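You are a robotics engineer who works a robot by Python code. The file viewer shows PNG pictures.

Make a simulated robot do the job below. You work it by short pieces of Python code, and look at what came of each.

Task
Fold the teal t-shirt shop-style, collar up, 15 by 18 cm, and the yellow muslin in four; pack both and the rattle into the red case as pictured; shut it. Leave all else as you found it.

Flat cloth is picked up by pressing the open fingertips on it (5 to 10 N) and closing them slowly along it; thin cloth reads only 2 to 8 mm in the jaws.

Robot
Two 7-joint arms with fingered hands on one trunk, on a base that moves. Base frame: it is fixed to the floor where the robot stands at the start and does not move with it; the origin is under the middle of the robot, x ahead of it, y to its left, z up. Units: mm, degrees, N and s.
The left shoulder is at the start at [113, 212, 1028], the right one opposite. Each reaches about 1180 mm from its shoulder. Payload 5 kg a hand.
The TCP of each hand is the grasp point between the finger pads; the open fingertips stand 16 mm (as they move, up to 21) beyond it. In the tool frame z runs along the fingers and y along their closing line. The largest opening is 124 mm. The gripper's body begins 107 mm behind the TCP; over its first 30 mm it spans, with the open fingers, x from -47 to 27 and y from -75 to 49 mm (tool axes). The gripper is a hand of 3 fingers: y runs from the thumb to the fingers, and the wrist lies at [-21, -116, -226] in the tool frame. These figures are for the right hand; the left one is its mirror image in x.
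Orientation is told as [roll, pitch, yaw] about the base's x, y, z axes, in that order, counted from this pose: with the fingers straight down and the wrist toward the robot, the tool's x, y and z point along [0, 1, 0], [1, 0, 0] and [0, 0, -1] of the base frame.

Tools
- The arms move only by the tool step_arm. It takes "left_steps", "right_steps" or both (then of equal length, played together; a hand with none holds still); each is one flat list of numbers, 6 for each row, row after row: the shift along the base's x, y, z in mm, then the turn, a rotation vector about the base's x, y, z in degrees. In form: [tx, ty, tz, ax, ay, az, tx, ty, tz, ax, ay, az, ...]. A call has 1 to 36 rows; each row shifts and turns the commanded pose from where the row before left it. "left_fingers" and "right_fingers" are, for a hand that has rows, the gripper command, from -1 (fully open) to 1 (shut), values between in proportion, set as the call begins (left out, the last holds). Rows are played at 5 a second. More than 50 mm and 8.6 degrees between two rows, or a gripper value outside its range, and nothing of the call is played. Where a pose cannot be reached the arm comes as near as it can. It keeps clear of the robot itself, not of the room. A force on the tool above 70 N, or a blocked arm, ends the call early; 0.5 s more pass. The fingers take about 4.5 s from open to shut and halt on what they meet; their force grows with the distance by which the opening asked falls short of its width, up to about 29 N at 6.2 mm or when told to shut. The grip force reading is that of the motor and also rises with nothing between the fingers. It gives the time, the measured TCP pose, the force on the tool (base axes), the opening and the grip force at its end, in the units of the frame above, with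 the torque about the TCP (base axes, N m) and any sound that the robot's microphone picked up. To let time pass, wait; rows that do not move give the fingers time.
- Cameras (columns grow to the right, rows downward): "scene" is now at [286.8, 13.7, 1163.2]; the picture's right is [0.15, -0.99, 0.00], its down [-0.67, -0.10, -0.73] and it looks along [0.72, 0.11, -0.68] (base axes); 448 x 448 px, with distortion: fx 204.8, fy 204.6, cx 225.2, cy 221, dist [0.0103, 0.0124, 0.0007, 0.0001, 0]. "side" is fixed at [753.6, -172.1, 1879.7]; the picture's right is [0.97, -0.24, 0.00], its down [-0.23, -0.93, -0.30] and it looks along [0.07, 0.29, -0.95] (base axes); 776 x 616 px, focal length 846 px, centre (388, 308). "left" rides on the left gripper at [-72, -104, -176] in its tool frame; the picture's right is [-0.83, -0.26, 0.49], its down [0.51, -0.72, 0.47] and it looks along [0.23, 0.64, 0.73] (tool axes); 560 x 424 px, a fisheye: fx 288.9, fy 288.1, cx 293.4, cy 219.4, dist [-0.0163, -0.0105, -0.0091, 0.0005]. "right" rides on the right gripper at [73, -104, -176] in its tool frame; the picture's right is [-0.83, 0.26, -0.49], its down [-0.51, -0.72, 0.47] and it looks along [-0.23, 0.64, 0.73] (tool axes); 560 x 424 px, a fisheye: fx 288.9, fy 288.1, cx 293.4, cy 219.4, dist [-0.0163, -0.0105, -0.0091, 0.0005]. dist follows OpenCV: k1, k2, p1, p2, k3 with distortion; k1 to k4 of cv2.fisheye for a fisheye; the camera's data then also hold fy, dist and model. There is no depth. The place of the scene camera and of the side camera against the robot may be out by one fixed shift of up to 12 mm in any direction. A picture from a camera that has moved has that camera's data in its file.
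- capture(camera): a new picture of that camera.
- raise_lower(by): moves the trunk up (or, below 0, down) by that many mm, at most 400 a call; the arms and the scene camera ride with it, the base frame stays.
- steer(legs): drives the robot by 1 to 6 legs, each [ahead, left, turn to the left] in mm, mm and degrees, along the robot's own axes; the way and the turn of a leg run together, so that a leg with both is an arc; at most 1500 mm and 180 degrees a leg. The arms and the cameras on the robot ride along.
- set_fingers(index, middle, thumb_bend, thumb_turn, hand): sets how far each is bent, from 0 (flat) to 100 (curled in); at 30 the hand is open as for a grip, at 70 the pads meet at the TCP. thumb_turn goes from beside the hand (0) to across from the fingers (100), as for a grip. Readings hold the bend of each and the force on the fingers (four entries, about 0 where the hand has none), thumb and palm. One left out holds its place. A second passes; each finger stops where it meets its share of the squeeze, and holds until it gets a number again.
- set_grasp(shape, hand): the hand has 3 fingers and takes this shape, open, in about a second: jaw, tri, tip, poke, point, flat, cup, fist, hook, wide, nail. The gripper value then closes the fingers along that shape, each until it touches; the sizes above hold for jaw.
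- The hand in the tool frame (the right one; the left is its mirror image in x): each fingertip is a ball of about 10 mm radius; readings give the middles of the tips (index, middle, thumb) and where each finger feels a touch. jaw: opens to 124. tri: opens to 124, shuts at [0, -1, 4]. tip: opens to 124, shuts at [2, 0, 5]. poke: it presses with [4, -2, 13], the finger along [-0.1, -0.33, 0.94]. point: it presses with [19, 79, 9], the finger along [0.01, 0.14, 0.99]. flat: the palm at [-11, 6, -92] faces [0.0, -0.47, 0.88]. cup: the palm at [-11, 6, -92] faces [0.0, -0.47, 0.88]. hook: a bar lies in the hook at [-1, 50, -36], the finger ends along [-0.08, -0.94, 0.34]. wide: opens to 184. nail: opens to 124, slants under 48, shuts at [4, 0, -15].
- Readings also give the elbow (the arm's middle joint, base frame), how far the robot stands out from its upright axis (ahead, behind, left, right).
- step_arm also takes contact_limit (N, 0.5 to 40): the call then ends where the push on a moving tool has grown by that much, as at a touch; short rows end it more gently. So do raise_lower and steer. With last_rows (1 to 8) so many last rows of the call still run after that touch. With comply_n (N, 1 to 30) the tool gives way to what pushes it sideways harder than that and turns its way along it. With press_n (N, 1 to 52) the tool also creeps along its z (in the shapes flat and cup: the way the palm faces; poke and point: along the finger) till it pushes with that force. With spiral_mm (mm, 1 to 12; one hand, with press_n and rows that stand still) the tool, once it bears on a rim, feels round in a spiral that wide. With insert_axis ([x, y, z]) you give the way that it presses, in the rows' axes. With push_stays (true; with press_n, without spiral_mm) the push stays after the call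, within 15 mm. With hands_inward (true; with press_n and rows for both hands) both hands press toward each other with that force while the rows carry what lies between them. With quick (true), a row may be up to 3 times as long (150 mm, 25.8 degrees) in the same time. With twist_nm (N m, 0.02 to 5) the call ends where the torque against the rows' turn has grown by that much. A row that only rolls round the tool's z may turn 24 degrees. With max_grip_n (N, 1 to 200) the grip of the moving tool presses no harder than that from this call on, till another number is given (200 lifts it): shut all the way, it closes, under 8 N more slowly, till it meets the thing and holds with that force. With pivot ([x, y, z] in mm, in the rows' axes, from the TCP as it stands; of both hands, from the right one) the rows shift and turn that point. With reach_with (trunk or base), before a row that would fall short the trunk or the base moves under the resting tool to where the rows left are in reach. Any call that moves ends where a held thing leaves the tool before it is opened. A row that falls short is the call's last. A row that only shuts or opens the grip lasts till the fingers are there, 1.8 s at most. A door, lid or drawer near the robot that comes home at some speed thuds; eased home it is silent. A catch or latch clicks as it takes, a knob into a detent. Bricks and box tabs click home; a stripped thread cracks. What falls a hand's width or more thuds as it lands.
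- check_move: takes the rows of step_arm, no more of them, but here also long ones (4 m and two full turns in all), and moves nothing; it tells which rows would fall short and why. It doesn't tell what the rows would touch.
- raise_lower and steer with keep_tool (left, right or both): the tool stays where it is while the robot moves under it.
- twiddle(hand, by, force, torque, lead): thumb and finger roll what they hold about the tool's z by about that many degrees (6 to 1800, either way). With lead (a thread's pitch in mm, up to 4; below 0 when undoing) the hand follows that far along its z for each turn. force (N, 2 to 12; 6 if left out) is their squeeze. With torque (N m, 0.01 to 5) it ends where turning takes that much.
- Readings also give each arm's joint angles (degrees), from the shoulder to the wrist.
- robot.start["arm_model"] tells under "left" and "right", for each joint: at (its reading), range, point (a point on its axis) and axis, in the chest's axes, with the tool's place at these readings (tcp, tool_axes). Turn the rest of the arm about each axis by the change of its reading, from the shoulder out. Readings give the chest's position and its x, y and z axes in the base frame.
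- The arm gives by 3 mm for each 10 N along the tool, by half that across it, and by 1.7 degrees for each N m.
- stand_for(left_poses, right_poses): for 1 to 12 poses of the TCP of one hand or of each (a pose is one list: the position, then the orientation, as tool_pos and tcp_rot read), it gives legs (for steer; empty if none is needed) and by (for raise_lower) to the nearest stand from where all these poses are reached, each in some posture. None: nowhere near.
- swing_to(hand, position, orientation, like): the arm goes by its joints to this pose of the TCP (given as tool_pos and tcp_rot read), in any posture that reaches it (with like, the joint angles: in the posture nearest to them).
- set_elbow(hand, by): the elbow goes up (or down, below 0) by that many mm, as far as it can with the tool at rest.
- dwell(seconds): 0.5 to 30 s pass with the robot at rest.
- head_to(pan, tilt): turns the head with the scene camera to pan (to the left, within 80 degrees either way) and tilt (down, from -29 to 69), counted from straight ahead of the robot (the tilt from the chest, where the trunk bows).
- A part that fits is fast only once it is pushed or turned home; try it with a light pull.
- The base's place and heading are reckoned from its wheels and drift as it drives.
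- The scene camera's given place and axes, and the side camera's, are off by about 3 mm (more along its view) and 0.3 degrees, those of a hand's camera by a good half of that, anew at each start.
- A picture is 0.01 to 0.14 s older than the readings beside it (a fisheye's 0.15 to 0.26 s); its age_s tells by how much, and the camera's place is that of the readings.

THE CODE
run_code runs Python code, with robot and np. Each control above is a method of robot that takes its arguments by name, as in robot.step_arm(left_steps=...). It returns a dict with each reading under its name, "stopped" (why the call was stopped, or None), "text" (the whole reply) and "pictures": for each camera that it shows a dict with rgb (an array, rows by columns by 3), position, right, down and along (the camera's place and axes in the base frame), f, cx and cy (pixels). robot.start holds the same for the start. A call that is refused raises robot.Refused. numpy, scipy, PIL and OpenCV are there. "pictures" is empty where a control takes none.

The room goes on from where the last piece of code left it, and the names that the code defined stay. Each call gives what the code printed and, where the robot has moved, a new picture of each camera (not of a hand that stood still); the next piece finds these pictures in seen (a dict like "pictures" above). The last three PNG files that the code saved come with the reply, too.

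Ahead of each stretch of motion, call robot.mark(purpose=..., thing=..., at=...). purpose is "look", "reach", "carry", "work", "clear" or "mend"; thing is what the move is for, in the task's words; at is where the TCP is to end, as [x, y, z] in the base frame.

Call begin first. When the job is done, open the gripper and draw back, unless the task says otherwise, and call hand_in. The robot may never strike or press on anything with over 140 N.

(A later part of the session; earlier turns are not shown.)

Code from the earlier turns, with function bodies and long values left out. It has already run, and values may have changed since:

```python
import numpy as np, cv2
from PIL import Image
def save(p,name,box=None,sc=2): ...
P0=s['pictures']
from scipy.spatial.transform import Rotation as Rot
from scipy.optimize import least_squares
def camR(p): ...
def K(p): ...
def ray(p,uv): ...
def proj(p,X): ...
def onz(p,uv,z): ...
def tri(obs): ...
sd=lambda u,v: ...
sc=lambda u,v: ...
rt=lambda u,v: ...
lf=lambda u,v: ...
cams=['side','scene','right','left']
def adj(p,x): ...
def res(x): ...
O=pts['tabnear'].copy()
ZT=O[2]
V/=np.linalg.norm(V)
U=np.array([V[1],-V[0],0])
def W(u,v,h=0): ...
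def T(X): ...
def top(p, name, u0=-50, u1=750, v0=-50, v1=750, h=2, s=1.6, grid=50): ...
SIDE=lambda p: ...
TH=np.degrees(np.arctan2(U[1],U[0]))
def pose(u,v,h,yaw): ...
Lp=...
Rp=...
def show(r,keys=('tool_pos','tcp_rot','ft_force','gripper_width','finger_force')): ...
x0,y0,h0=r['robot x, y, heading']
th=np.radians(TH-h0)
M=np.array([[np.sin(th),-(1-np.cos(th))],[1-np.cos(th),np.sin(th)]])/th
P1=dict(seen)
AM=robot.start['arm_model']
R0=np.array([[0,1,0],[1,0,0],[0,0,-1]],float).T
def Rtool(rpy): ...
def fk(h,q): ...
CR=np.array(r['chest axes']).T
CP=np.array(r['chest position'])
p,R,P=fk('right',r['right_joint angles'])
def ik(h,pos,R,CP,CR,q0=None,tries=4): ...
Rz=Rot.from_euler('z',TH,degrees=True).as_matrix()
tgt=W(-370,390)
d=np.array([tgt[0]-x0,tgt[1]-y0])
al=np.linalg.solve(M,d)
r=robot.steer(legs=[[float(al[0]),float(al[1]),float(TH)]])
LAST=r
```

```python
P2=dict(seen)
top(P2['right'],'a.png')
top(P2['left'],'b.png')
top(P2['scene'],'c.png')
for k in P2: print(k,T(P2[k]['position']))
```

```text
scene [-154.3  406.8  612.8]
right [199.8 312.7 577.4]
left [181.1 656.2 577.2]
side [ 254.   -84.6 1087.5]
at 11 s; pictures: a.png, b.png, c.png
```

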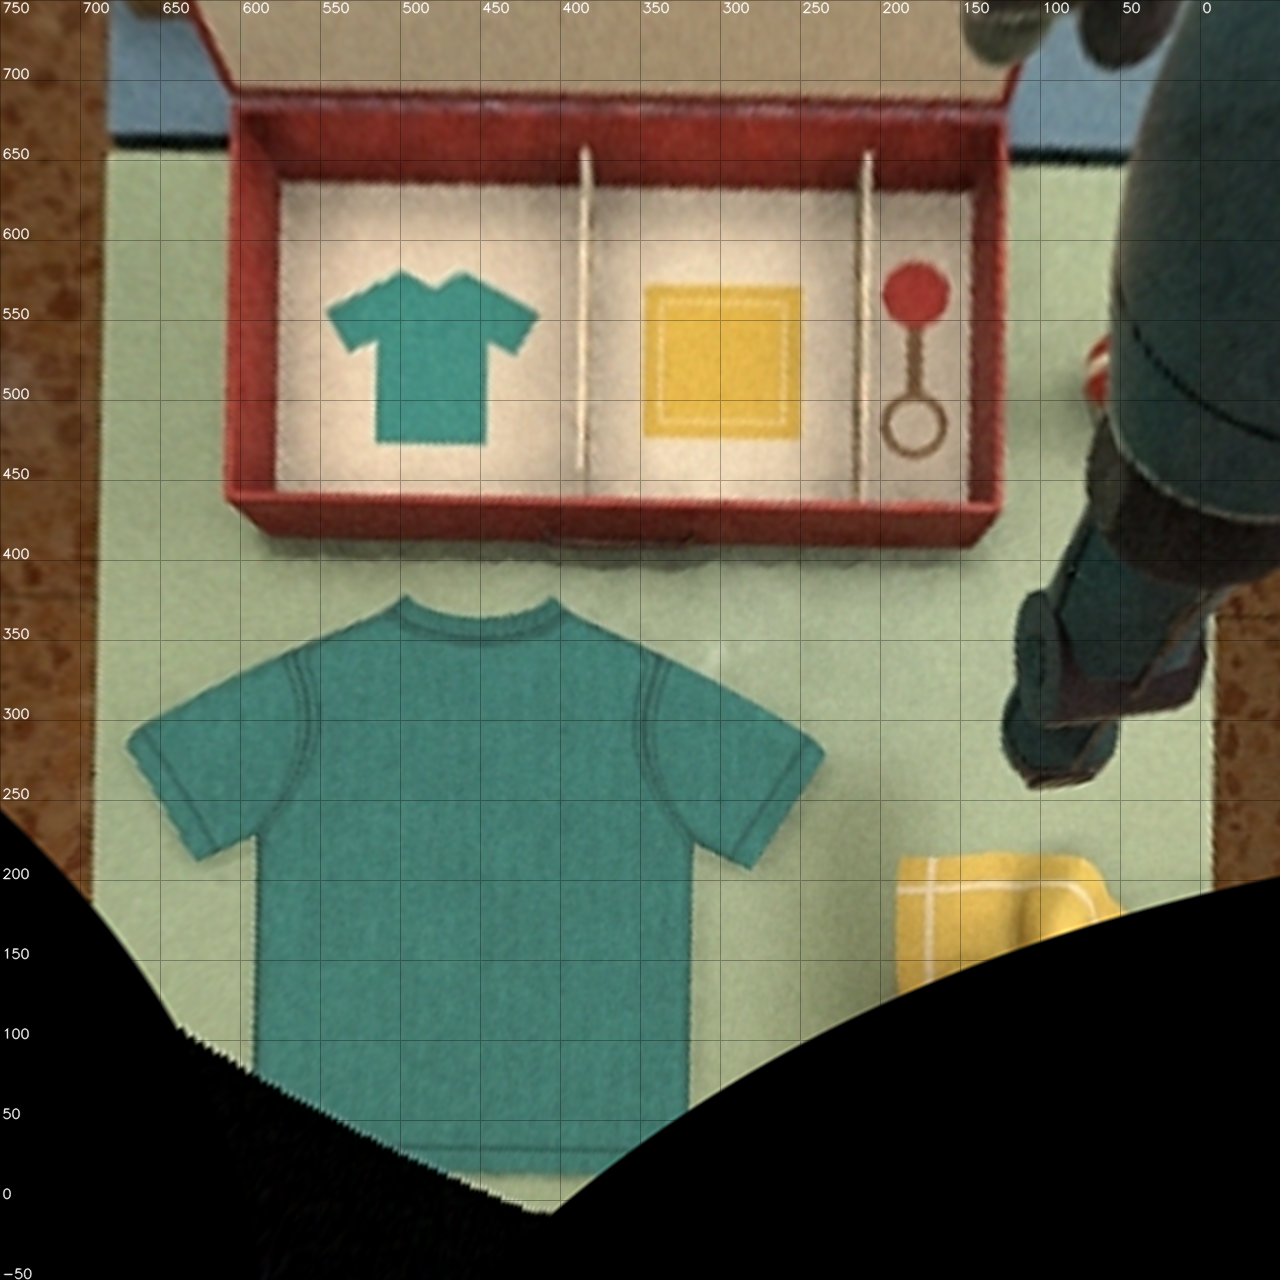

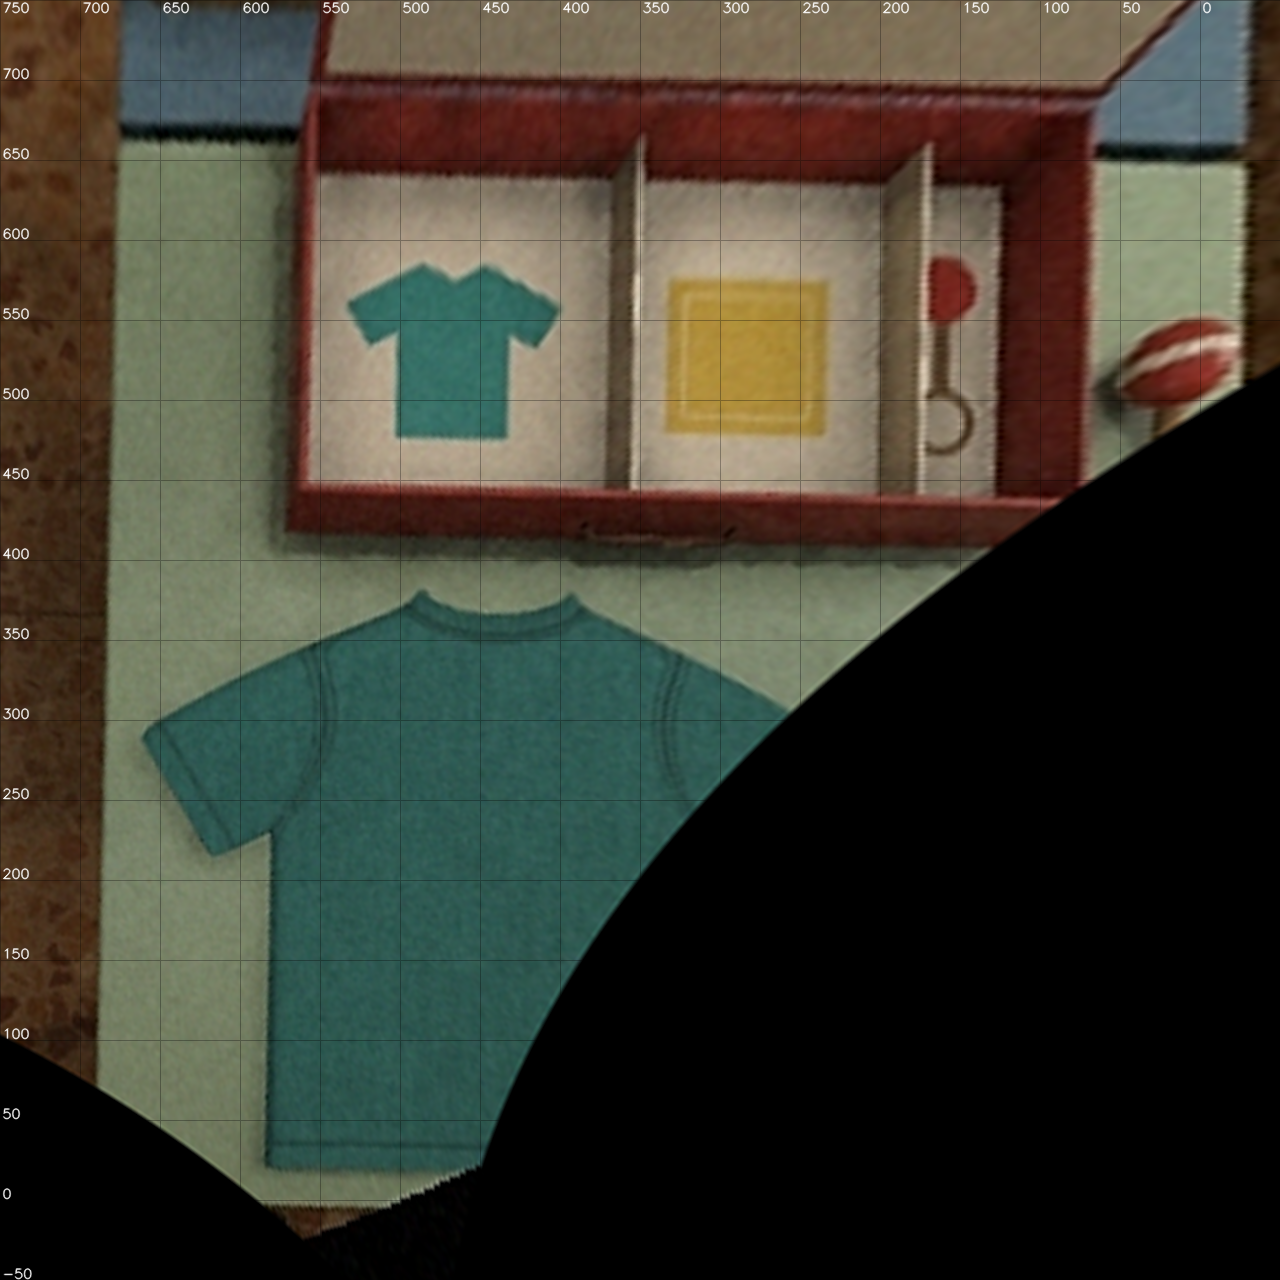

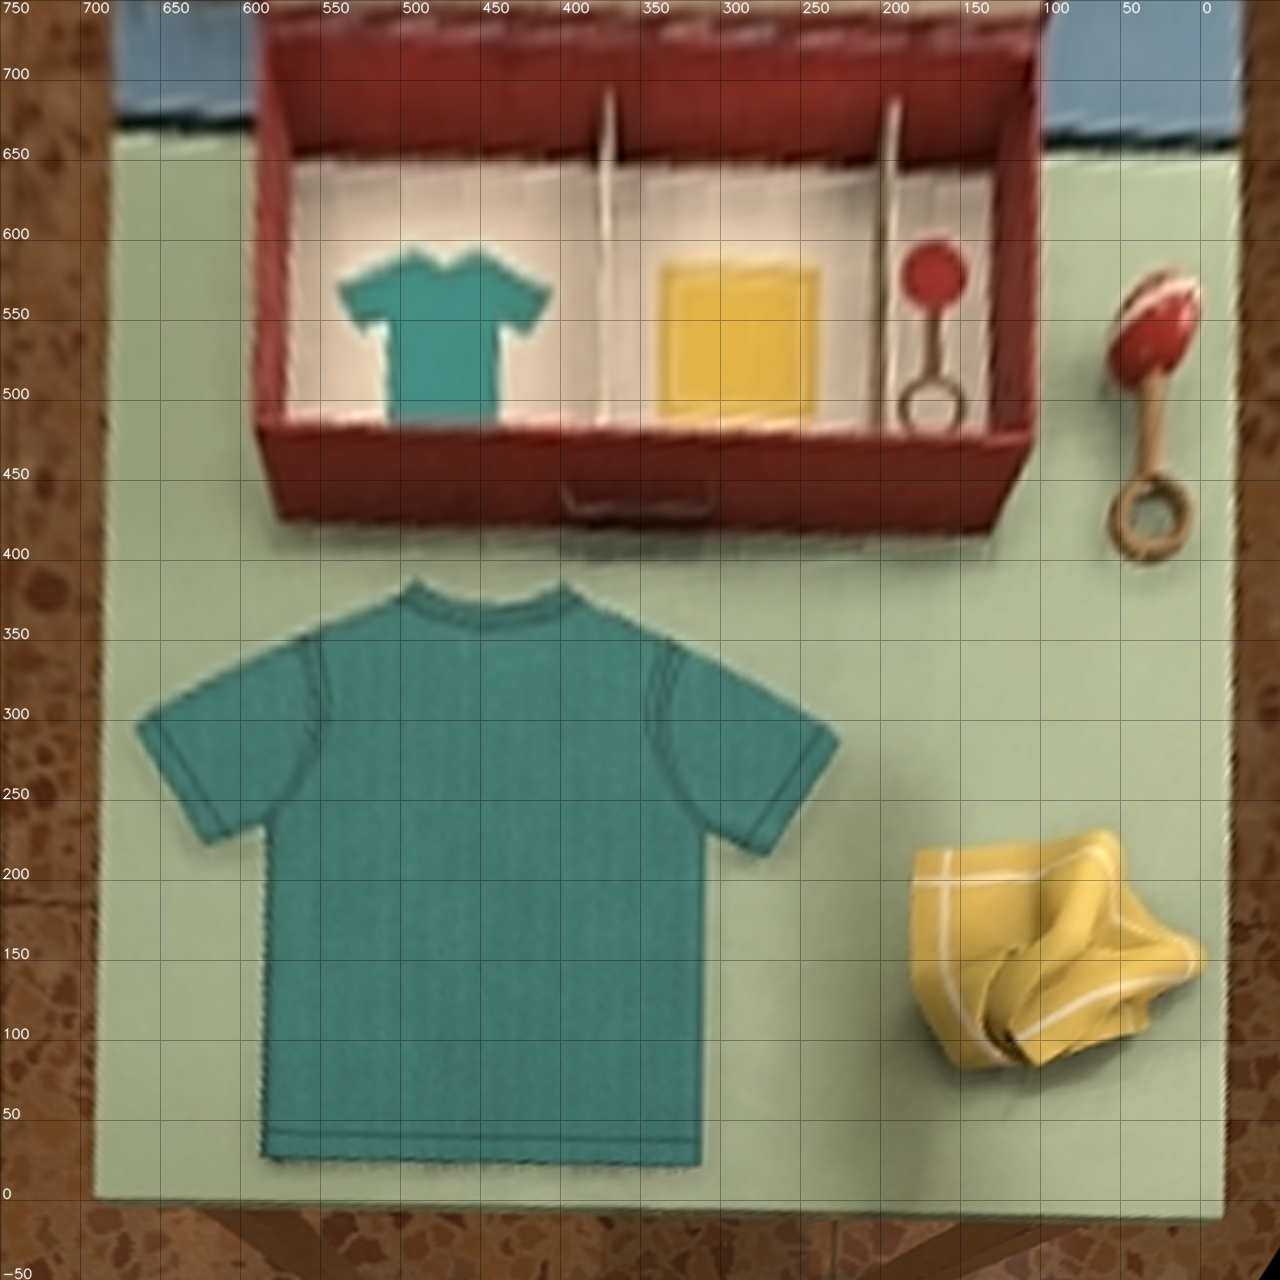

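```python
feat=dict(tab0=(0,0,0),tab1=(0,700,0),hemR=(23,326,3),hemL=(23,598,3),pitR=(230,326,3),pitL=(230,598,3),sR1=(287,245,3),sR2=(215,290,3),sL1=(287,680,3),sL2=(215,636,3),cR=(382,416,3),cL=(382,508,3),mX=(204,177,2),
 y1=(482,262,4),y2=(482,360,4),y3=(577,262,4),y4=(577,360,4),s1=(476,459,4),s2=(476,527,4),ring=(492,192,4),ball=(573,192,4))
ref=SIDE(P0['side'])
def patch(p,u,v,h,R,s=2): return top(None if 0 else p,None,u-R,u+R,v-R,v+R,h=h,s=s,grid=0)
def cg(im):
    f=im.astype(np.float32)+8; c=f/f.sum(2,keepdims=True); return np.ascontiguousarray(np.dstack([c[...,0]*3,c[...,1]*3,c[...,2]*3,np.log(f.mean(2))*.6]).astype(np.float32))
def match(p,u,v,h,du=0,dv=0,R=18,S=16,refp=None):
    t=cg(patch(refp or ref,u,v,h,R)); t=cv2.GaussianBlur(t,(0,0),1.5); im=cv2.GaussianBlur(cg(patch(p,u+du,v+dv,h,R+S)),(0,0),1)
    m=cv2.matchTemplate(im,t,cv2.TM_CCOEFF_NORMED); _,mx,_,(ix,iy)=cv2.minMaxLoc(m)
    return mx,u+du+S-iy/2,v+dv+S-ix/2
OBS=[]
for si,(PP,dv) in enumerate(((P0,0),(P1,0),(P2,-15))):
    for c in('side','scene','left','right'):
        if c=='side' and si: continue
        out=[]
        for n,(u,v,h) in feat.items():
            if c=='side': OBS.append((si,c,n,proj(ref,W(u,v,h)))); continue
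            mx,uu,vv=match(PP[c],u,v,h,0,dv)
            uv=proj(PP[c],W(uu,vv,h)); H,Wd=PP[c]['rgb'].shape[:2]
            if mx>0.88 and 12<uv[0]<Wd-12 and 12<uv[1]<H-12: OBS.append((si,c,n,uv)); out.append((n,round(uu-u,1),round(vv-v,1)))
        print(si,c,out)
PPs=[P0,P1,P2]; fn=list(feat)
def mount(p,x):  # x in the camera's own axes
    Rc=camR(p).T; return adj(p,np.r_[Rc@x[:3],Rc@x[3:6]])
def drift(p,d):  # reckoned -> room
    q=adj(p,np.r_[0,0,0,0,0,d[2]]); c=W(300,350); q['position']=c+Rot.from_euler('z',d[2],degrees=True).apply(np.array(p['position'])-c)+d[0]*U+d[1]*V; return q
def camof(x,si,c):
    i=cams.index(c); p=mount(PPs[si][c],x[6*i:6*i+6])
    if c in('left','right'): k=27+6*(2*si+(c=='right')); p=adj(p,x[k:k+6])
    if si==2 and c!='side': p=drift(p,x[24:27])
    return p
def res(x):
    C={(si,c):camof(x,si,c) for si in range(3) for c in cams}; X=x[63:].reshape(-1,3); r=[]
    for si,c,n,uv in OBS: r+=list((proj(C[si,c],X[fn.index(n)])-uv)/0.4)
    for i in range(4): r+=list(x[6*i:6*i+3]/(7 if i<2 else 2.5))+list(x[6*i+3:6*i+6]/(0.3 if i<2 else .2))
    e=x[27:63].reshape(6,6); r+=list((e/np.array([1.5,1.5,1.5,.15,.15,.15])).ravel()); r+=list(((e[2:4]-e[4:6])/np.array([.5,.5,.5,.05,.05,.05])).ravel())
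    for j,n in enumerate(fn): r.append((X[j,2]-X[0,2]-feat[n][2])/(1 if j<13 else 3))
    return np.array(r)
x0=np.r_[np.zeros(63),np.concatenate([W(*feat[n]) for n in fn])]
sol=least_squares(res,x0,loss='soft_l1',max_nfev=25); xb=sol.x
print(np.round(xb[:24].reshape(4,6),2).tolist(),'drift',xb[24:27].round(2).tolist(),np.sqrt(np.mean(sol.fun**2)))
print(np.round(xb[27:63].reshape(6,6),2).tolist())
for j,n in enumerate(fn): print(n,T(xb[63+3*j:66+3*j]))
```

```text
0 side []
0 scene [('hemR', 4.0, 9.0), ('hemL', 6.0, 15.0), ('pitR', 10.0, 9.5), ('sR1', 8.0, 7.5), ('sR2', 9.0, 4.0), ('cR', 8.0, 9.5)]
0 left [('hemR', 4.0, -0.5), ('pitR', 7.5, -0.5), ('pitL', 7.5, -1.0), ('sR1', 6.5, -2.0), ('sR2', 7.5, -3.0), ('sL2', 9.5, 1.5), ('cL', 5.5, -2.5), ('mX', 5.5, -2.5), ('y3', 12.5, -2.0)]
0 right [('tab0', -2.0, -1.5), ('tab1', -3.5, 0.0), ('hemR', -2.5, 3.0), ('hemL', -3.0, 3.0), ('pitR', -3.0, 2.5), ('sR1', -4.5, 3.0), ('sR2', -3.0, 1.5), ('sL2', -3.5, 3.5), ('cR', -7.0, 0.5), ('cL', -8.0, -3.0), ('mX', -3.5, 3.0)]
1 scene [('tab0', -6.0, -8.5), ('hemR', 3.0, 5.0), ('hemL', 3.0, 4.0), ('pitR', 6.5, 4.5), ('sR1', 2.5, 3.5), ('sR2', 6.0, 2.0), ('sL2', 7.0, 6.0), ('cR', 1.5, 2.5), ('cL', 1.5, 3.0)]
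1 left [('tab0', 3.5, -2.0), ('hemR', 5.5, -0.5), ('hemL', 7.0, -2.0), ('pitR', 7.5, -1.0), ('pitL', 8.5, -2.5), ('sR1', 5.5, -1.5), ('sR2', 7.5, -2.0), ('sL1', 6.0, -4.0), ('sL2', 10.0, -1.5), ('cR', 4.5, -1.0), ('cL', 4.5, -2.5), ('mX', 4.5, -2.5), ('y3', 8.5, -2.5)]
1 right [('tab0', -4.0, 0.5), ('tab1', -5.0, -1.0), ('hemR', -3.5, 3.0), ('hemL', -3.0, 0.0), ('pitR', -3.5, 3.5), ('pitL', -5.0, -1.0), ('sR1', -5.5, 4.0), ('sR2', -3.5, 2.5), ('sL1', -7.5, -4.5), ('sL2', -3.5, 1.5), ('cR', -7.5, 1.5), ('cL', -8.5, -0.5), ('mX', -4.5, 3.0), ('y1', -5.5, 6.0), ('y2', -5.5, 2.5), ('y3', -7.5, 5.0), ('s1', -5.5, 3.0), ('s2', -6.0, 0.0)]
2 scene [('tab0', -9.5, -14.5), ('hemR', -2.0, -13.5), ('hemL', 2.0, -12.0), ('pitR', 1.0, -16.0), ('pitL', 6.0, -14.0), ('sR1', -2.0, -17.5), ('sR2', -0.5, -17.5), ('sL1', 7.0, -16.0), ('sL2', 7.5, -15.0), ('cR', 1.0, -17.0), ('cL', 3.5, -18.0), ('y3', 1.5, -24.0)]
2 left [('pitL', 0.0, -17.0), ('sL1', 2.0, -19.0), ('sL2', 1.0, -18.5), ('cR', -4.5, -20.5), ('cL', -2.0, -20.5), ('y1', -5.5, -26.5), ('y2', -4.0, -26.0), ('y3', -5.5, -28.5), ('s1', -1.0, -24.5), ('s2', 0.0, -24.5)]
2 right [('pitR', -6.5, -8.0), ('pitL', -1.5, -8.5), ('sR1', -8.0, -9.0), ('sR2', -7.0, -8.5), ('sL1', -1.5, -10.0), ('sL2', -1.5, -9.0), ('cR', -6.0, -10.0), ('cL', -4.5, -11.0), ('mX', -9.5, -8.0), ('y1', -7.5, -12.5), ('y2', -6.5, -13.0), ('y3', -8.5, -13.5), ('s1', -4.0, -12.5), ('s2', -3.5, -13.0), ('ring', -9.0, -12.5), ('ball', -9.5, -13.5)]
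[[1.72, -2.76, 4.1, -0.07, 0.08, 0.11], [-2.68, 1.85, 2.3, -0.14, 0.03, 0.13], [1.6, 1.71, -0.93, 0.04, 0.24, 0.18], [-0.41, 1.43, 0.2, -0.26, -0.3, 0.08]] drift [4.38, 14.56, 1.08] 0.765412975261633
[[0.49, -0.08, -0.23, -0.01, 0.02, 0.01], [-0.44, 0.49, 0.23, -0.05, 0.09, -0.05], [-0.61, -0.7, -0.04, -0.03, 0.0, 0.02], [-0.86, -1.34, 0.14, 0.03, 0.03, -0.02], [-0.06, -0.77, -0.15, -0.04, -0.03, 0.03], [-0.78, -1.6, -0.01, -0.01, 0.04, -0.03]]
tab0 [-1.1 -0.7  0.1]
tab1 [  0.1 700.3  -0. ]
hemR [ 22.7 326.4   3.9]
hemL [ 23.3 597.7   3.7]
pitR [229.9 326.2   3.8]
pitL [230.3 598.    3.2]
sR1 [286.  245.4   3.2]
sR2 [214.9 289.3   3.7]
sL1 [286.8 679.6   2.9]
sL2 [215.3 634.6   4.9]
cR [381.2 417.    1.9]
cL [381.6 508.5   1.5]
mX [203.  177.    2.3]
y1 [481.4 261.6   4.8]
y2 [481.5 359.3   4.7]
y3 [576.5 261.9   4.1]
y4 [576.8 359.6   3.9]
s1 [475.9 458.5   4.8]
s2 [476.  526.3   4.6]
ring [491.5 191.5   4.1]
ball [572.6 191.5   3.9]
at 11 s; pictures: none, as the robot has not moved
```

```python
MNT={c:xb[6*i:6*i+6].copy() for i,c in enumerate(cams)}
dd=xb[24:27].copy(); c0=W(300,350); Rinv=Rot.from_euler('z',-dd[2],degrees=True); sh=dd[0]*U+dd[1]*V
def room2rk(p):
    q=adj(p,np.r_[0,0,0,0,0,-dd[2]]); q['position']=c0+Rinv.apply(np.array(p['position'])-sh-c0); return q
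O=c0+Rinv.apply(O-sh-c0); U=Rinv.apply(U); V=Rinv.apply(V); TH=float(np.degrees(np.arctan2(U[1],U[0])))
def cam(c,S=None):
    p=mount((S or seen)[c],MNT[c]); return room2rk(p) if c=='side' else p
def camold(c,S): return room2rk(mount(S[c],MNT[c]))
print(O,TH)
save(P2['right'],'a.png',(70,35,370,325),4)
save(P2['left'],'b.png',(320,5,560,255),5)
save(P1['right'],'c.png',(180,20,390,250),5)
```

```text
[609.1  62.8 792.2] -43.53386608802221
at 11 s; pictures: a.png, b.png, c.png
```

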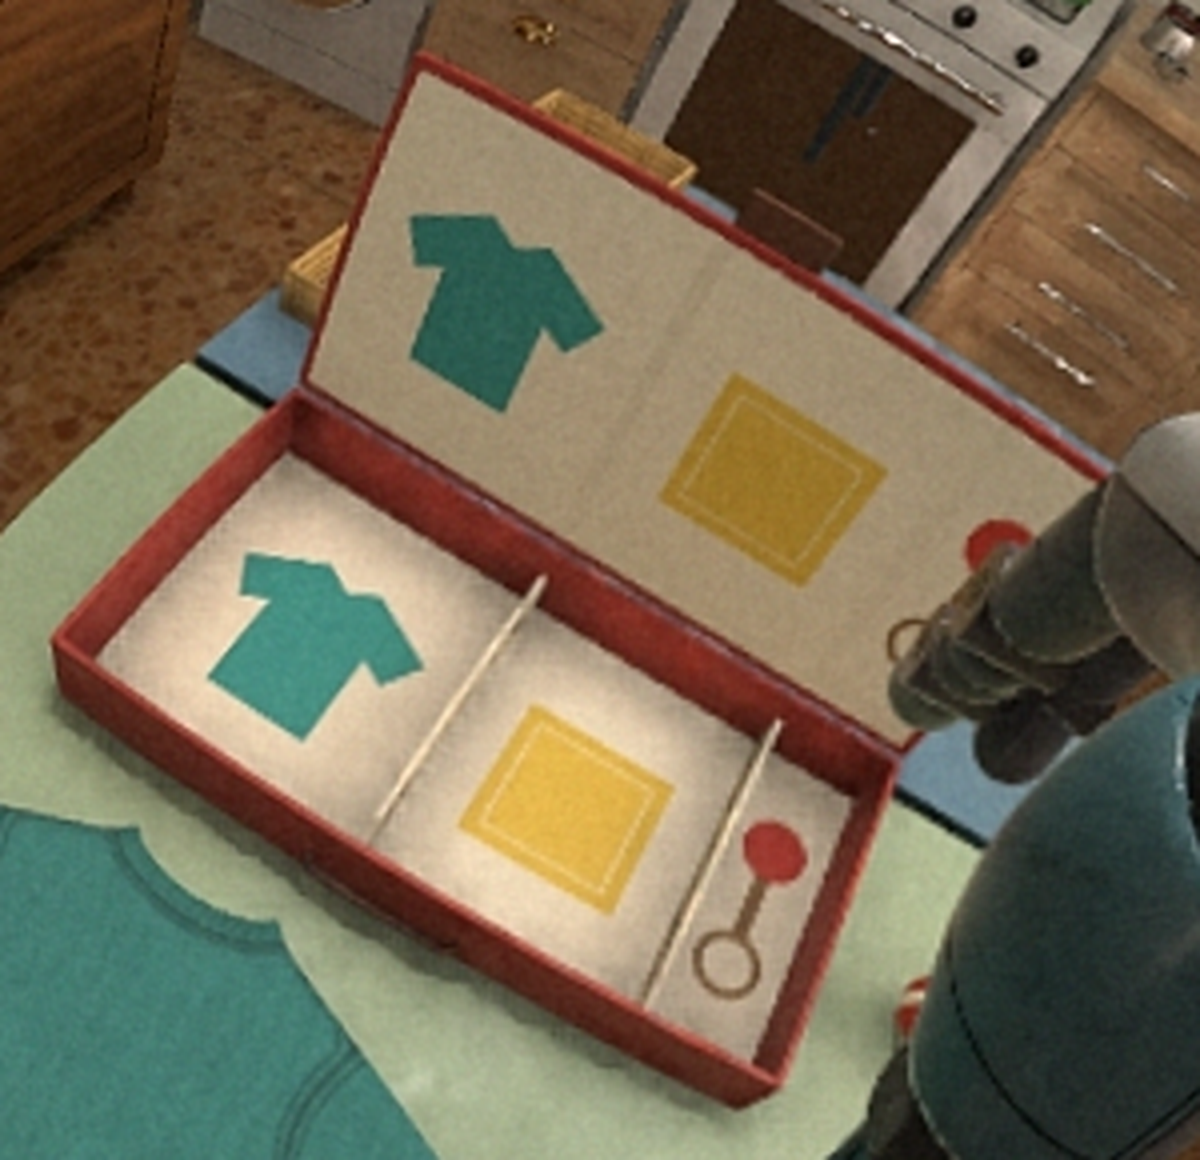

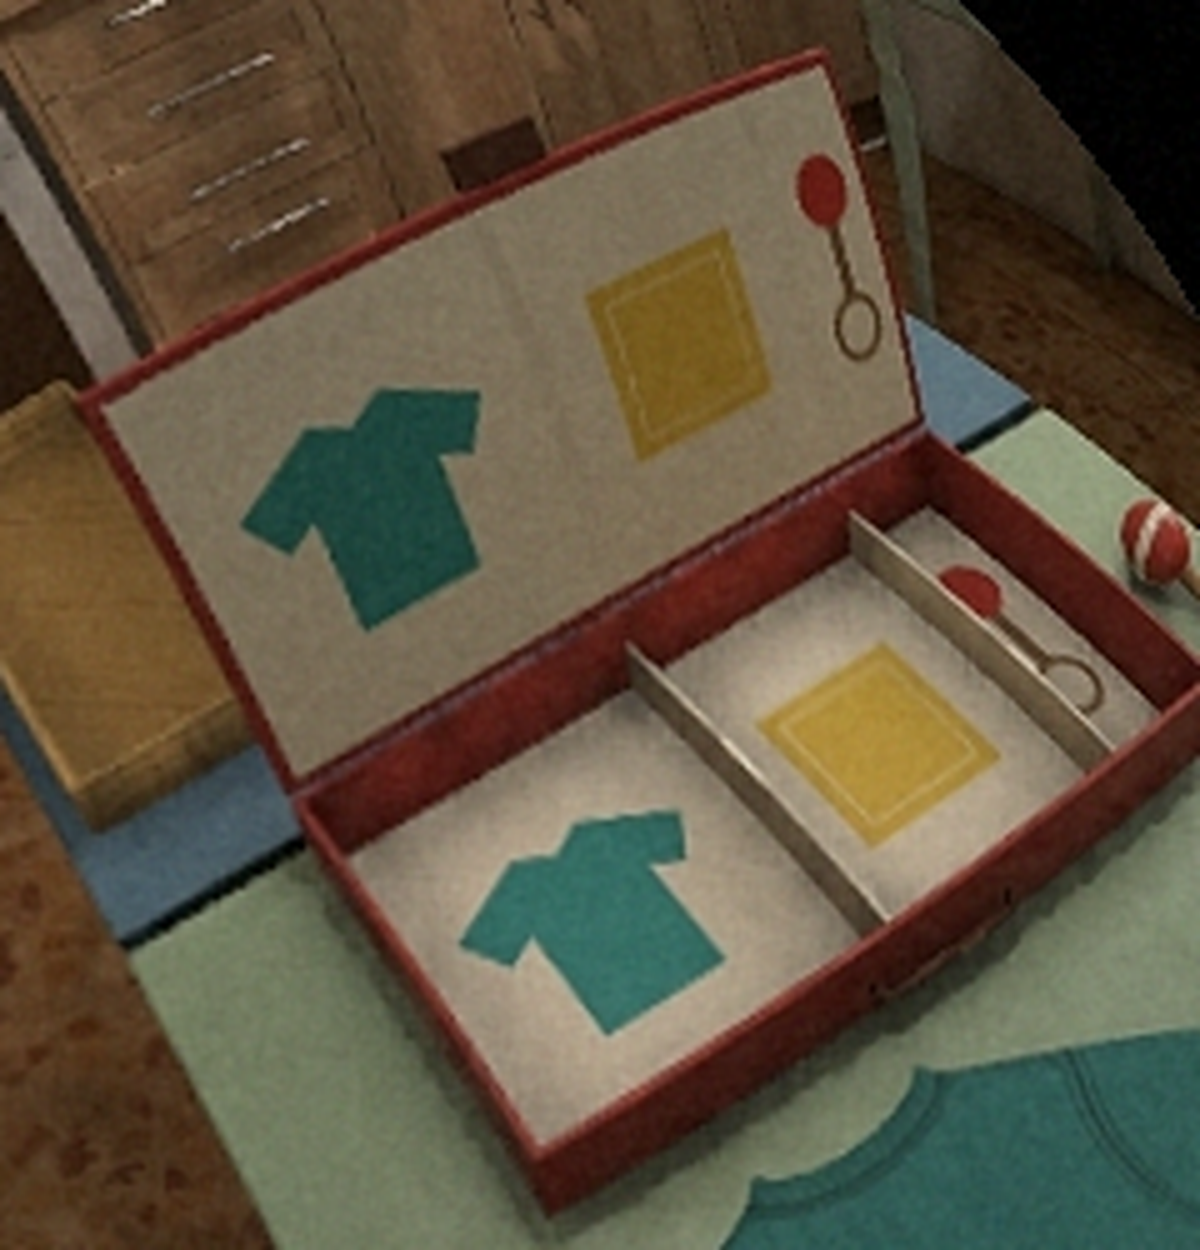

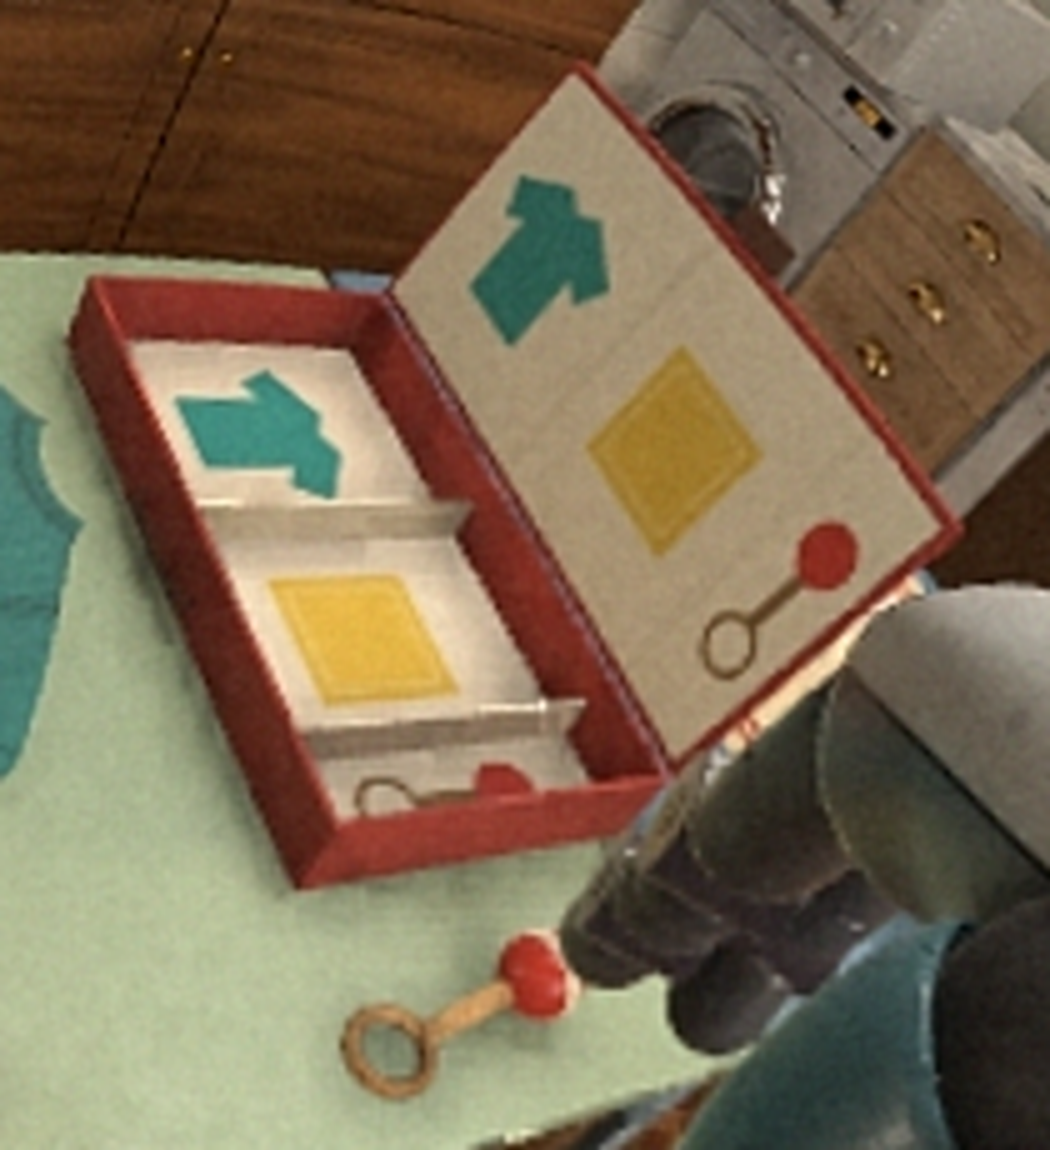

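```python
def px(p,box,sc): return lambda u,v:(p,(box[0]+(u+.5)/sc-.5,box[1]+(v+.5)/sc-.5))
a=px(cam('right',P2),(70,35),4); b=px(cam('left',P2),(320,5),5); c=px(camold('right',P1),(180,20),5); s_=px(camold('side',P0),(0,0),2)
for n,o in dict(rimFL=[a(52,638),b(540,1163),c(92,277),s_(1468,343)],rimFR=[a(780,1087),c(336,825)],rimBL=[a(300,388),b(294,798),c(385,294)],rimBR=[a(900,763),b(928,430),c(668,778)],
  lidL=[a(419,55),b(80,398),c(579,62)],lidR=[b(823,50),c(963,528)],lidLin=[a(422,68),b(100,402),c(577,71)],lidRin=[b(822,66),c(945,524)],tabL=[a(757,189),b(442,153),c(750,204)],tabR=[a(843,238),b(533,117),c(793,256)],
  div1=[a(543,577),b(629,644),c(470,504)],div2=[a(779,722),b(852,511),c(585,701)],flBL=[a(288,452),b(345,857),c(350,350)],flBR=[a(852,797),b(929,508)],
  ball=[b(1155,542),c(538,977),s_(1282,1138)],ring=[c(388,1050),s_(1126,1083)]).items():
    X,e=tri(o); print(n,T(X),e)
print(robot.check_move(left_steps=[0,0,-10,0,0,0]))
```

```text
rimFL [417.8 593.1  56.3] [array([0.3, 0.7]), array([-0.8, -0.7]), array([-0.3, -0.1]), array([-0.6, -0.2])]
rimFR [416.7 156.4  59.6] [array([ 0., -0.]), array([-0.1,  0. ])]
rimBL [642.5 591.4  57.9] [array([0. , 0.1]), array([-0.1, -0.2]), array([-0.2,  0.1])]
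rimBR [637.8 156.1  59.3] [array([0.1, 0.2]), array([-0.2, -0.2]), array([-0.2,  0.1])]
lidL [682.6 591.2 279.2] [array([0.4, 0.1]), array([0.2, 0.7]), array([ 0.1, -0.3])]
lidR [681.9 155.3 280.3] [array([-0.2, -0.4]), array([-0.4,  0.3])]
lidLin [680.2 585.3 274.5] [array([0.5, 0.1]), array([0.1, 0.6]), array([ 0.1, -0.3])]
lidRin [678.6 162.6 274.3] [array([-0.3, -0.6]), array([-0.6,  0.3])]
tabL [686.9 398.3 301. ] [array([-0.6,  0.7]), array([0., 0.]), array([ 0.5, -0.3])]
tabR [685.7 349.4 301.4] [array([-0.6,  1.9]), array([-0.7, -0.5]), array([ 0.5, -0.5])]
div1 [634.6 396.3  35.9] [array([0.2, 0.5]), array([-0.1,  0.5]), array([ 0.4, -0.3])]
div2 [633.6 229.6  37.5] [array([0.1, 0.3]), array([-0.1,  0.2]), array([ 0.1, -0.1])]
flBL [631.5 582.9  11.8] [array([0.9, 0.7]), array([-0.5,  0.4]), array([-0.1, -0.5])]
flBR [633.2 162.5   9.1] [array([-0.3,  0.6]), array([-0.3, -0.5])]
ball [517.3  69.   23.6] [array([-0.1,  0.1]), array([0.6, 0.2]), array([-0.8, -1.1])]
ring [424.9  56.3   7.4] [array([0.4, 0.5]), array([-0. , -1.3])]
{'stopped': None, 'text': 'every row is in reach\nleft fingertips at the last pose, as now bent (base frame): [[1370.0, 349.0, 1178.0], [1387.0, 366.0, 1177.0], [1271.0, 453.0, 1180.0]]', 'every row is in reach': '', 'left fingertips at the last pose, as now bent (base frame)': [[1370.0, 349.0, 1178.0], [1387.0, 366.0, 1177.0], [1271.0, 453.0, 1180.0]], 'pictures': {}}
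at 11 s; pictures: scene, side
```

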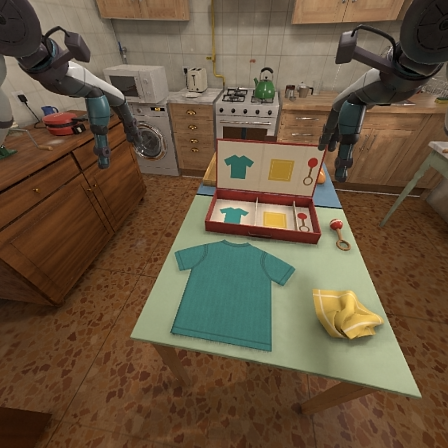

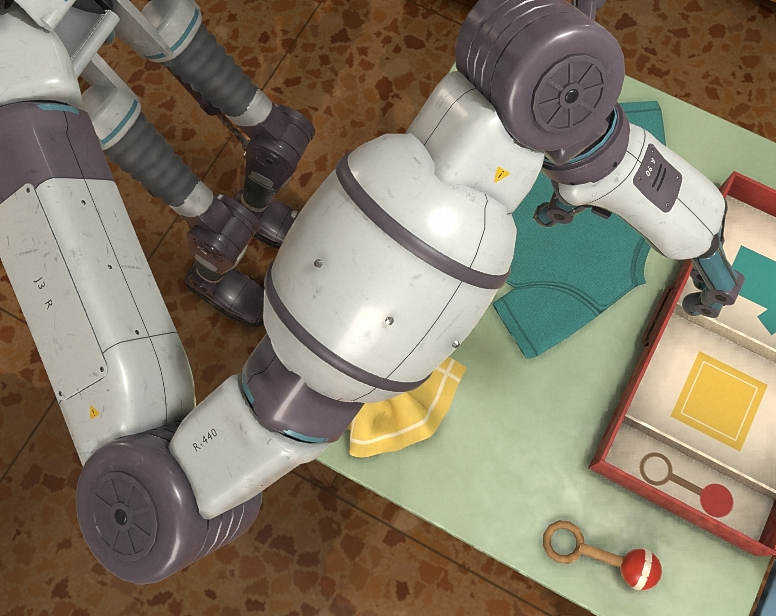

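```python
from scipy.interpolate import PchipInterpolator
from scipy.spatial.transform import Slerp
def RT(yaw,pitch=0,roll=0):  # table yaw; pitch>0 tips the fingers forward (away from the wrist); roll about the hand's forward axis
    return Rot.from_euler('z',TH+yaw,degrees=True)*Rot.from_euler('y',-pitch,degrees=True)*Rot.from_euler('x',roll,degrees=True)
def cur(h):
    R=Rot.from_euler('xyz',LAST[h+'_tcp_rot'],degrees=True)
    y,p,ro=(Rot.from_euler('z',-TH,degrees=True)*R).as_euler('ZYX',degrees=True)
    return np.r_[T(LAST[h+'_tool_pos']),y,-p,ro]
def full(w): return np.r_[w,np.zeros(6-len(w))].astype(float)
def path(h,wps,n,ts=None,ease=True,start=None):
    s0=cur(h) if start is None else full(start)
    Pp=np.array([s0]+[full(w) for w in wps])
    while Pp[0,3]-Pp[1,3]>180: Pp[0,3]-=360
    while Pp[0,3]-Pp[1,3]<-180: Pp[0,3]+=360
    if ts is None:
        d=np.linalg.norm(np.diff(Pp,axis=0)*[1,1,1,4,4,4],axis=1)+1e-6; ts=np.cumsum(d)/d.sum()
    f=PchipInterpolator(np.r_[0,ts],Pp)
    t=np.arange(n+1)/n
    if ease: t=0.5*t+0.5*(1-np.cos(np.pi*t))/2
    return f(t)
def rows(Q):
    out=[]
    for a,b in zip(Q[:-1],Q[1:]):
        out+=list(W(*b[:3])-W(*a[:3]))+list((RT(*b[3:])*RT(*a[3:]).inv()).as_rotvec(degrees=True))
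    return [float(round(x,3)) for x in out]
def G(w): return float(np.clip(1-2*w/124,-1,1))
def step(L=None,R=None,lw=None,rw=None,check=False,**kw):
    global LAST
    a={}
    if L is not None: a['left_steps']=rows(L)
    if R is not None: a['right_steps']=rows(R)
    if check:
        for k,v in a.items(): v=np.array(v).reshape(-1,6); print(k,len(v),np.linalg.norm(v[:,:3],axis=1).max().round(1),np.linalg.norm(v[:,3:],axis=1).max().round(1))
        t=robot.check_move(**a)['text']; print('\n'.join(l for l in t.split('\n') if 'fingertips' not in l)); return
    if lw is not None: a['left_fingers']=G(lw)
    if rw is not None: a['right_fingers']=G(rw)
    r=robot.step_arm(**a,**kw); LAST=r; rep(r); return r
def rep(r):
    print('t',r.get('time'),'stopped',r.get('stopped'),{k:v for k,v in r.items() if 'sound' in k or 'note' in k})
    for h in('left','right'):
        print(' ',h,cur(h),'F',r.get(h+'_ft_force'),'w',r.get(h+'_gripper_width'),'gf',r.get(h+'_finger_force'),'ff',r.get(h+'_finger forces'))
def tips(h,r=None):
    r=r or LAST; R=Rtool(r[h+'_tcp_rot']); return T(np.array(r[h+'_tool_pos'])+np.array(r[h+'_fingertips'])@R.T)
def mark(p,t,w): robot.mark(purpose=p,thing=t,at=[float(x) for x in W(*w[:3])])
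print(cur('left'),cur('right'))
QL=path('left',[(330,560,250,-40),(274,285,50,-90)],22); QR=path('right',[(170,285,230,50),(42,350,50,90)],22)
step(QL,QR,check=True)
```

```text
[283.1 740.1 399.7   0.4  -0.   -0.5] [308.3 254.7 398.9   0.7  -0.6   0.1]
left_steps 22 33.6 5.3
right_steps 22 26.2 5.3
every row is in reach
at 11 s; pictures: scene, side
```

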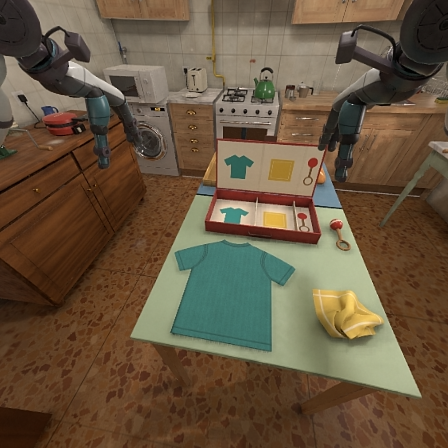

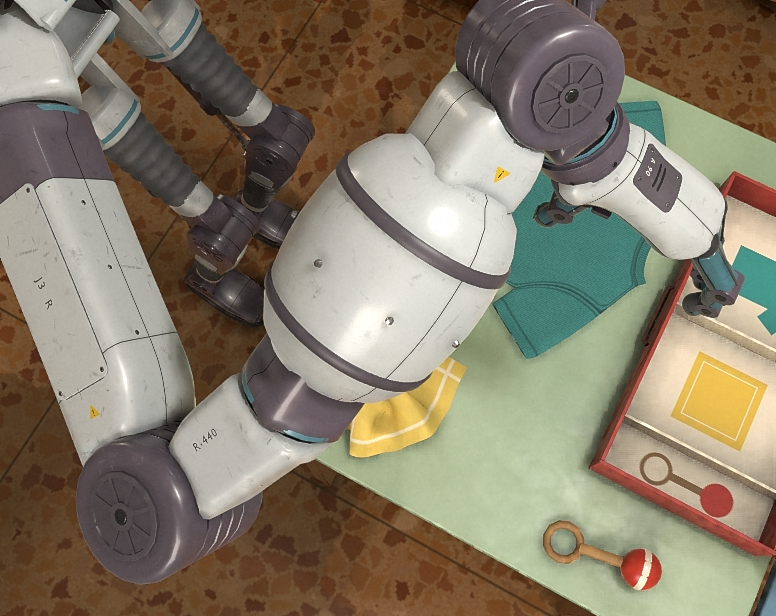

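```python
def sim(h,Q,q=None,every=4):
    CR=np.array(LAST['chest axes']).T; CP=np.array(LAST['chest position']); q=np.array(LAST[h+'_joint angles'] if q is None else q,float); rg=np.array(AM[h]['range'])
    for i,w in enumerate(Q):
        pc=CR.T@(W(*w[:3])-CP); Rc=CR.T@RT(*w[3:]).as_matrix()@R0; q0=q.copy()
        def f(q):
            p,Rr,P=fk(h,q); return np.r_[p-pc,Rot.from_matrix(Rr@Rc.T).as_rotvec()*300,(q-q0)*.05]
        s=least_squares(f,np.clip(q,rg[:,0]+.1,rg[:,1]-.1),bounds=(rg[:,0],rg[:,1]),max_nfev=15); q=s.x
        if i%every==0 or i==len(Q)-1: print(h,w[:4],'err',np.linalg.norm(s.fun[:6]).round(1),q.round(),'elbow',T(CR@fk(h,q)[2][3]+CP))
    return q
sim('left',QL); sim('right',QR)
```

```text
left [283.1 740.1 399.7   0.4] err 0.0 [  83.   58.  -25.  120.   63. -103.   39.] elbow [ -69.4 1009.4  343.2]
left [306.2 685.9 352.7 -12.5] err 0.0 [ 81.  54. -28. 119.  63. -96.  30.] elbow [-50.3 987.4 313.7]
left [327.4 600.9 282.4 -31.5] err 0.0 [ 78.  47. -33. 116.  64. -88.  16.] elbow [-22.8 947.1 271.6]
left [327.4 497.1 201.6 -52.5] err 0.0 [ 75.  38. -40. 111.  66. -82.  -1.] elbow [  4.2 891.2 227.3]
left [310.8 394.1 125.9 -71.6] err 0.0 [ 74.  30. -47. 105.  68. -78. -16.] elbow [ 27.1 825.8 191.5]
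left [285.3 312.7  68.8 -85.5] err 0.0 [ 73.  22. -53.  99.  69. -77. -28.] elbow [ 40.1 767.7 168.3]
left [274. 285.  50. -90.] err 0.0 [ 73.  20. -55.  97.  70. -76. -32.] elbow [ 43.2 746.7 161.3]
right [308.3 254.7 398.9   0.7] err 0.0 [  98.   41.  -45.  120.   57. -109.   57.] elbow [  69.  -107.4  369.6]
right [272.8 259.1 357.9  14. ] err 0.0 [  92.   46.  -43.  126.   61. -101.   48.] elbow [  35.6 -136.2  341.7]
right [219.5 270.7 293.3  33.1] err 0.0 [ 83.  51. -42. 132.  66. -89.  34.] elbow [ -15.6 -169.7  308.2]
right [158.  289.  214.2  54. ] err 0.0 [ 73.  56. -43. 137.  70. -76.  15.] elbow [ -65.9 -192.2  279.6]
right [100.2 315.1 134.8  72.5] err 0.0 [ 65.  56. -49. 138.  71. -69.  -3.] elbow [ -92.1 -192.1  249.7]
right [ 56.5 340.7  71.5  85.8] err 0.0 [ 61.  53. -55. 137.  70. -67. -16.] elbow [-100.3 -178.1  219.5]
right [ 42. 350.  50.  90.] err 0.0 [ 60.  52. -57. 136.  69. -66. -20.] elbow [-101.8 -171.2  208.3]
at 11 s; pictures: none, as the robot has not moved
```

```python
mark('reach','teal t-shirt',(274,285,20))
r=step(QL,QR,lw=32,rw=30)
print(r['text']); print(tips('left'),tips('right'))
```

```text
t 15.6 stopped None {}
  left [273.9 284.1  50.2 -90.1  -0.3  -0.2] F [0.1, 0.7, -0.2] w 31.3 gf 0.2 ff [0.1, 0.0, 0.0, 0.1, 0.1, 0.0]
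  right [ 42.3 348.9  50.3  89.9  -0.   -0.2] F [0.0, -0.4, 0.0] w 30.9 gf 0.0 ff [0.0, 0.0, 0.1, 0.0, 0.0, 0.0]
time: 15.6
left_tool_pos: [1003.3, 80.1, 842.4]
left_tcp_rot: [-0.2, 0.3, -133.6]
left_ft_force: [0.1, 0.7, -0.2]
left_moment: [-0.13, 0.05, 0.06]
left_gripper_width: 31.3
left_finger_force: 0.2
left_shape: jaw
left_bend: [60.0, 60.0, 60.0, 100.0]
left_finger forces: [0.1, 0.0, 0.0, 0.1, 0.1, 0.0]
left_fingertips: [[-8.2, 25.0, 5.5], [15.3, 25.9, 5.7], [-0.4, -26.5, 3.8]]
left_joint angles: [72.9, 19.4, -54.9, 97.2, 69.5, -76.9, -31.6]
left_elbow: [1153.0, 572.1, 953.0]
right_tool_pos: [880.0, 286.6, 842.5]
right_tcp_rot: [-0.2, 0.0, 46.4]
right_ft_force: [0.0, -0.4, 0.0]
right_moment: [0.04, -0.01, 0.01]
right_gripper_width: 30.9
right_finger_force: 0.0
right_shape: jaw
right_bend: [60.0, 60.0, 60.0, 100.0]
right_finger forces: [0.0, 0.0, 0.1, 0.0, 0.0, 0.0]
right_fingertips: [[8.0, 24.4, 4.6], [-14.6, 25.6, 4.8], [-0.3, -26.1, 3.1]]
right_joint angles: [65.7, 54.1, -63.8, 136.4, 69.3, -62.2, -17.8]
right_elbow: [421.1, -8.9, 1027.1]
left joints allow a turn about the tool's z of: [160.0, -80.0]
right joints allow a turn about the tool's z of: [30.0, -230.0]
trunk travel left (down, up): [-446.0, 117.0]
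robot x, y, heading: [612.8, 604.2, -42.4]
stands out: [730.0, 260.0, 430.0, 670.0]
chest position: [649.2, 570.5, 1261.5]
chest axes: [[0.6597, -0.61, -0.4389], [0.679, 0.7342, 0.0001], [0.3221, -0.2981, 0.8985]]
head pan, tilt: [8.6, 43.0]
[[265.7 259.1  44.6]
 [289.2 258.2  44.3]
 [273.5 310.6  46.5]] [[ 34.3 373.3  45.7]
 [ 56.9 374.4  45.5]
 [ 42.6 322.8  47.2]]
at 16 s; pictures: scene, right, left, side
```

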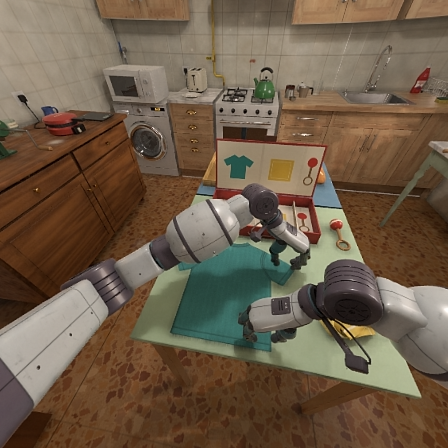

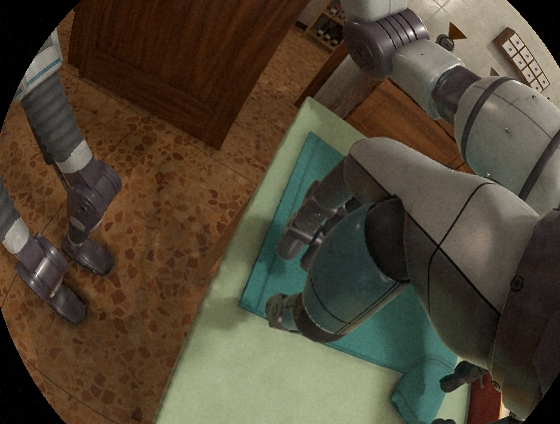

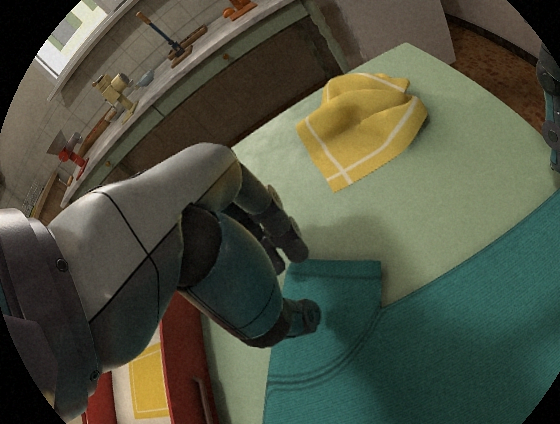

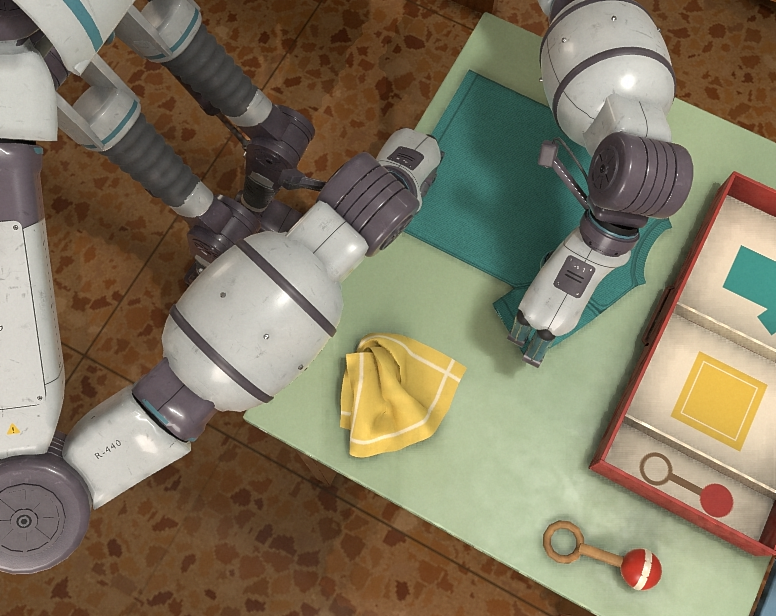

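```python
def topm(c,name,box,h=3,s=4,grid=25,marks=(),S=None):
    u0,u1,v0,v1=box; top(cam(c,S),name,u0,u1,v0,v1,h=h,s=s,grid=grid)
    im=np.array(Image.open(name))
    for m in marks: cv2.circle(im,(int((v1-m[1])*s),int((u1-m[0])*s)),int(10*s),(255,60,60),1,cv2.LINE_AA)
    Image.fromarray(im).save(name)
topm('left','a.png',(150,400,150,400),marks=tips('left'))
topm('right','b.png',(-50,200,225,475),marks=tips('right'))
save(seen['left'],'c.png',(280,50,450,200),7)
```

```text
at 16 s; pictures: a.png, b.png, c.png
```

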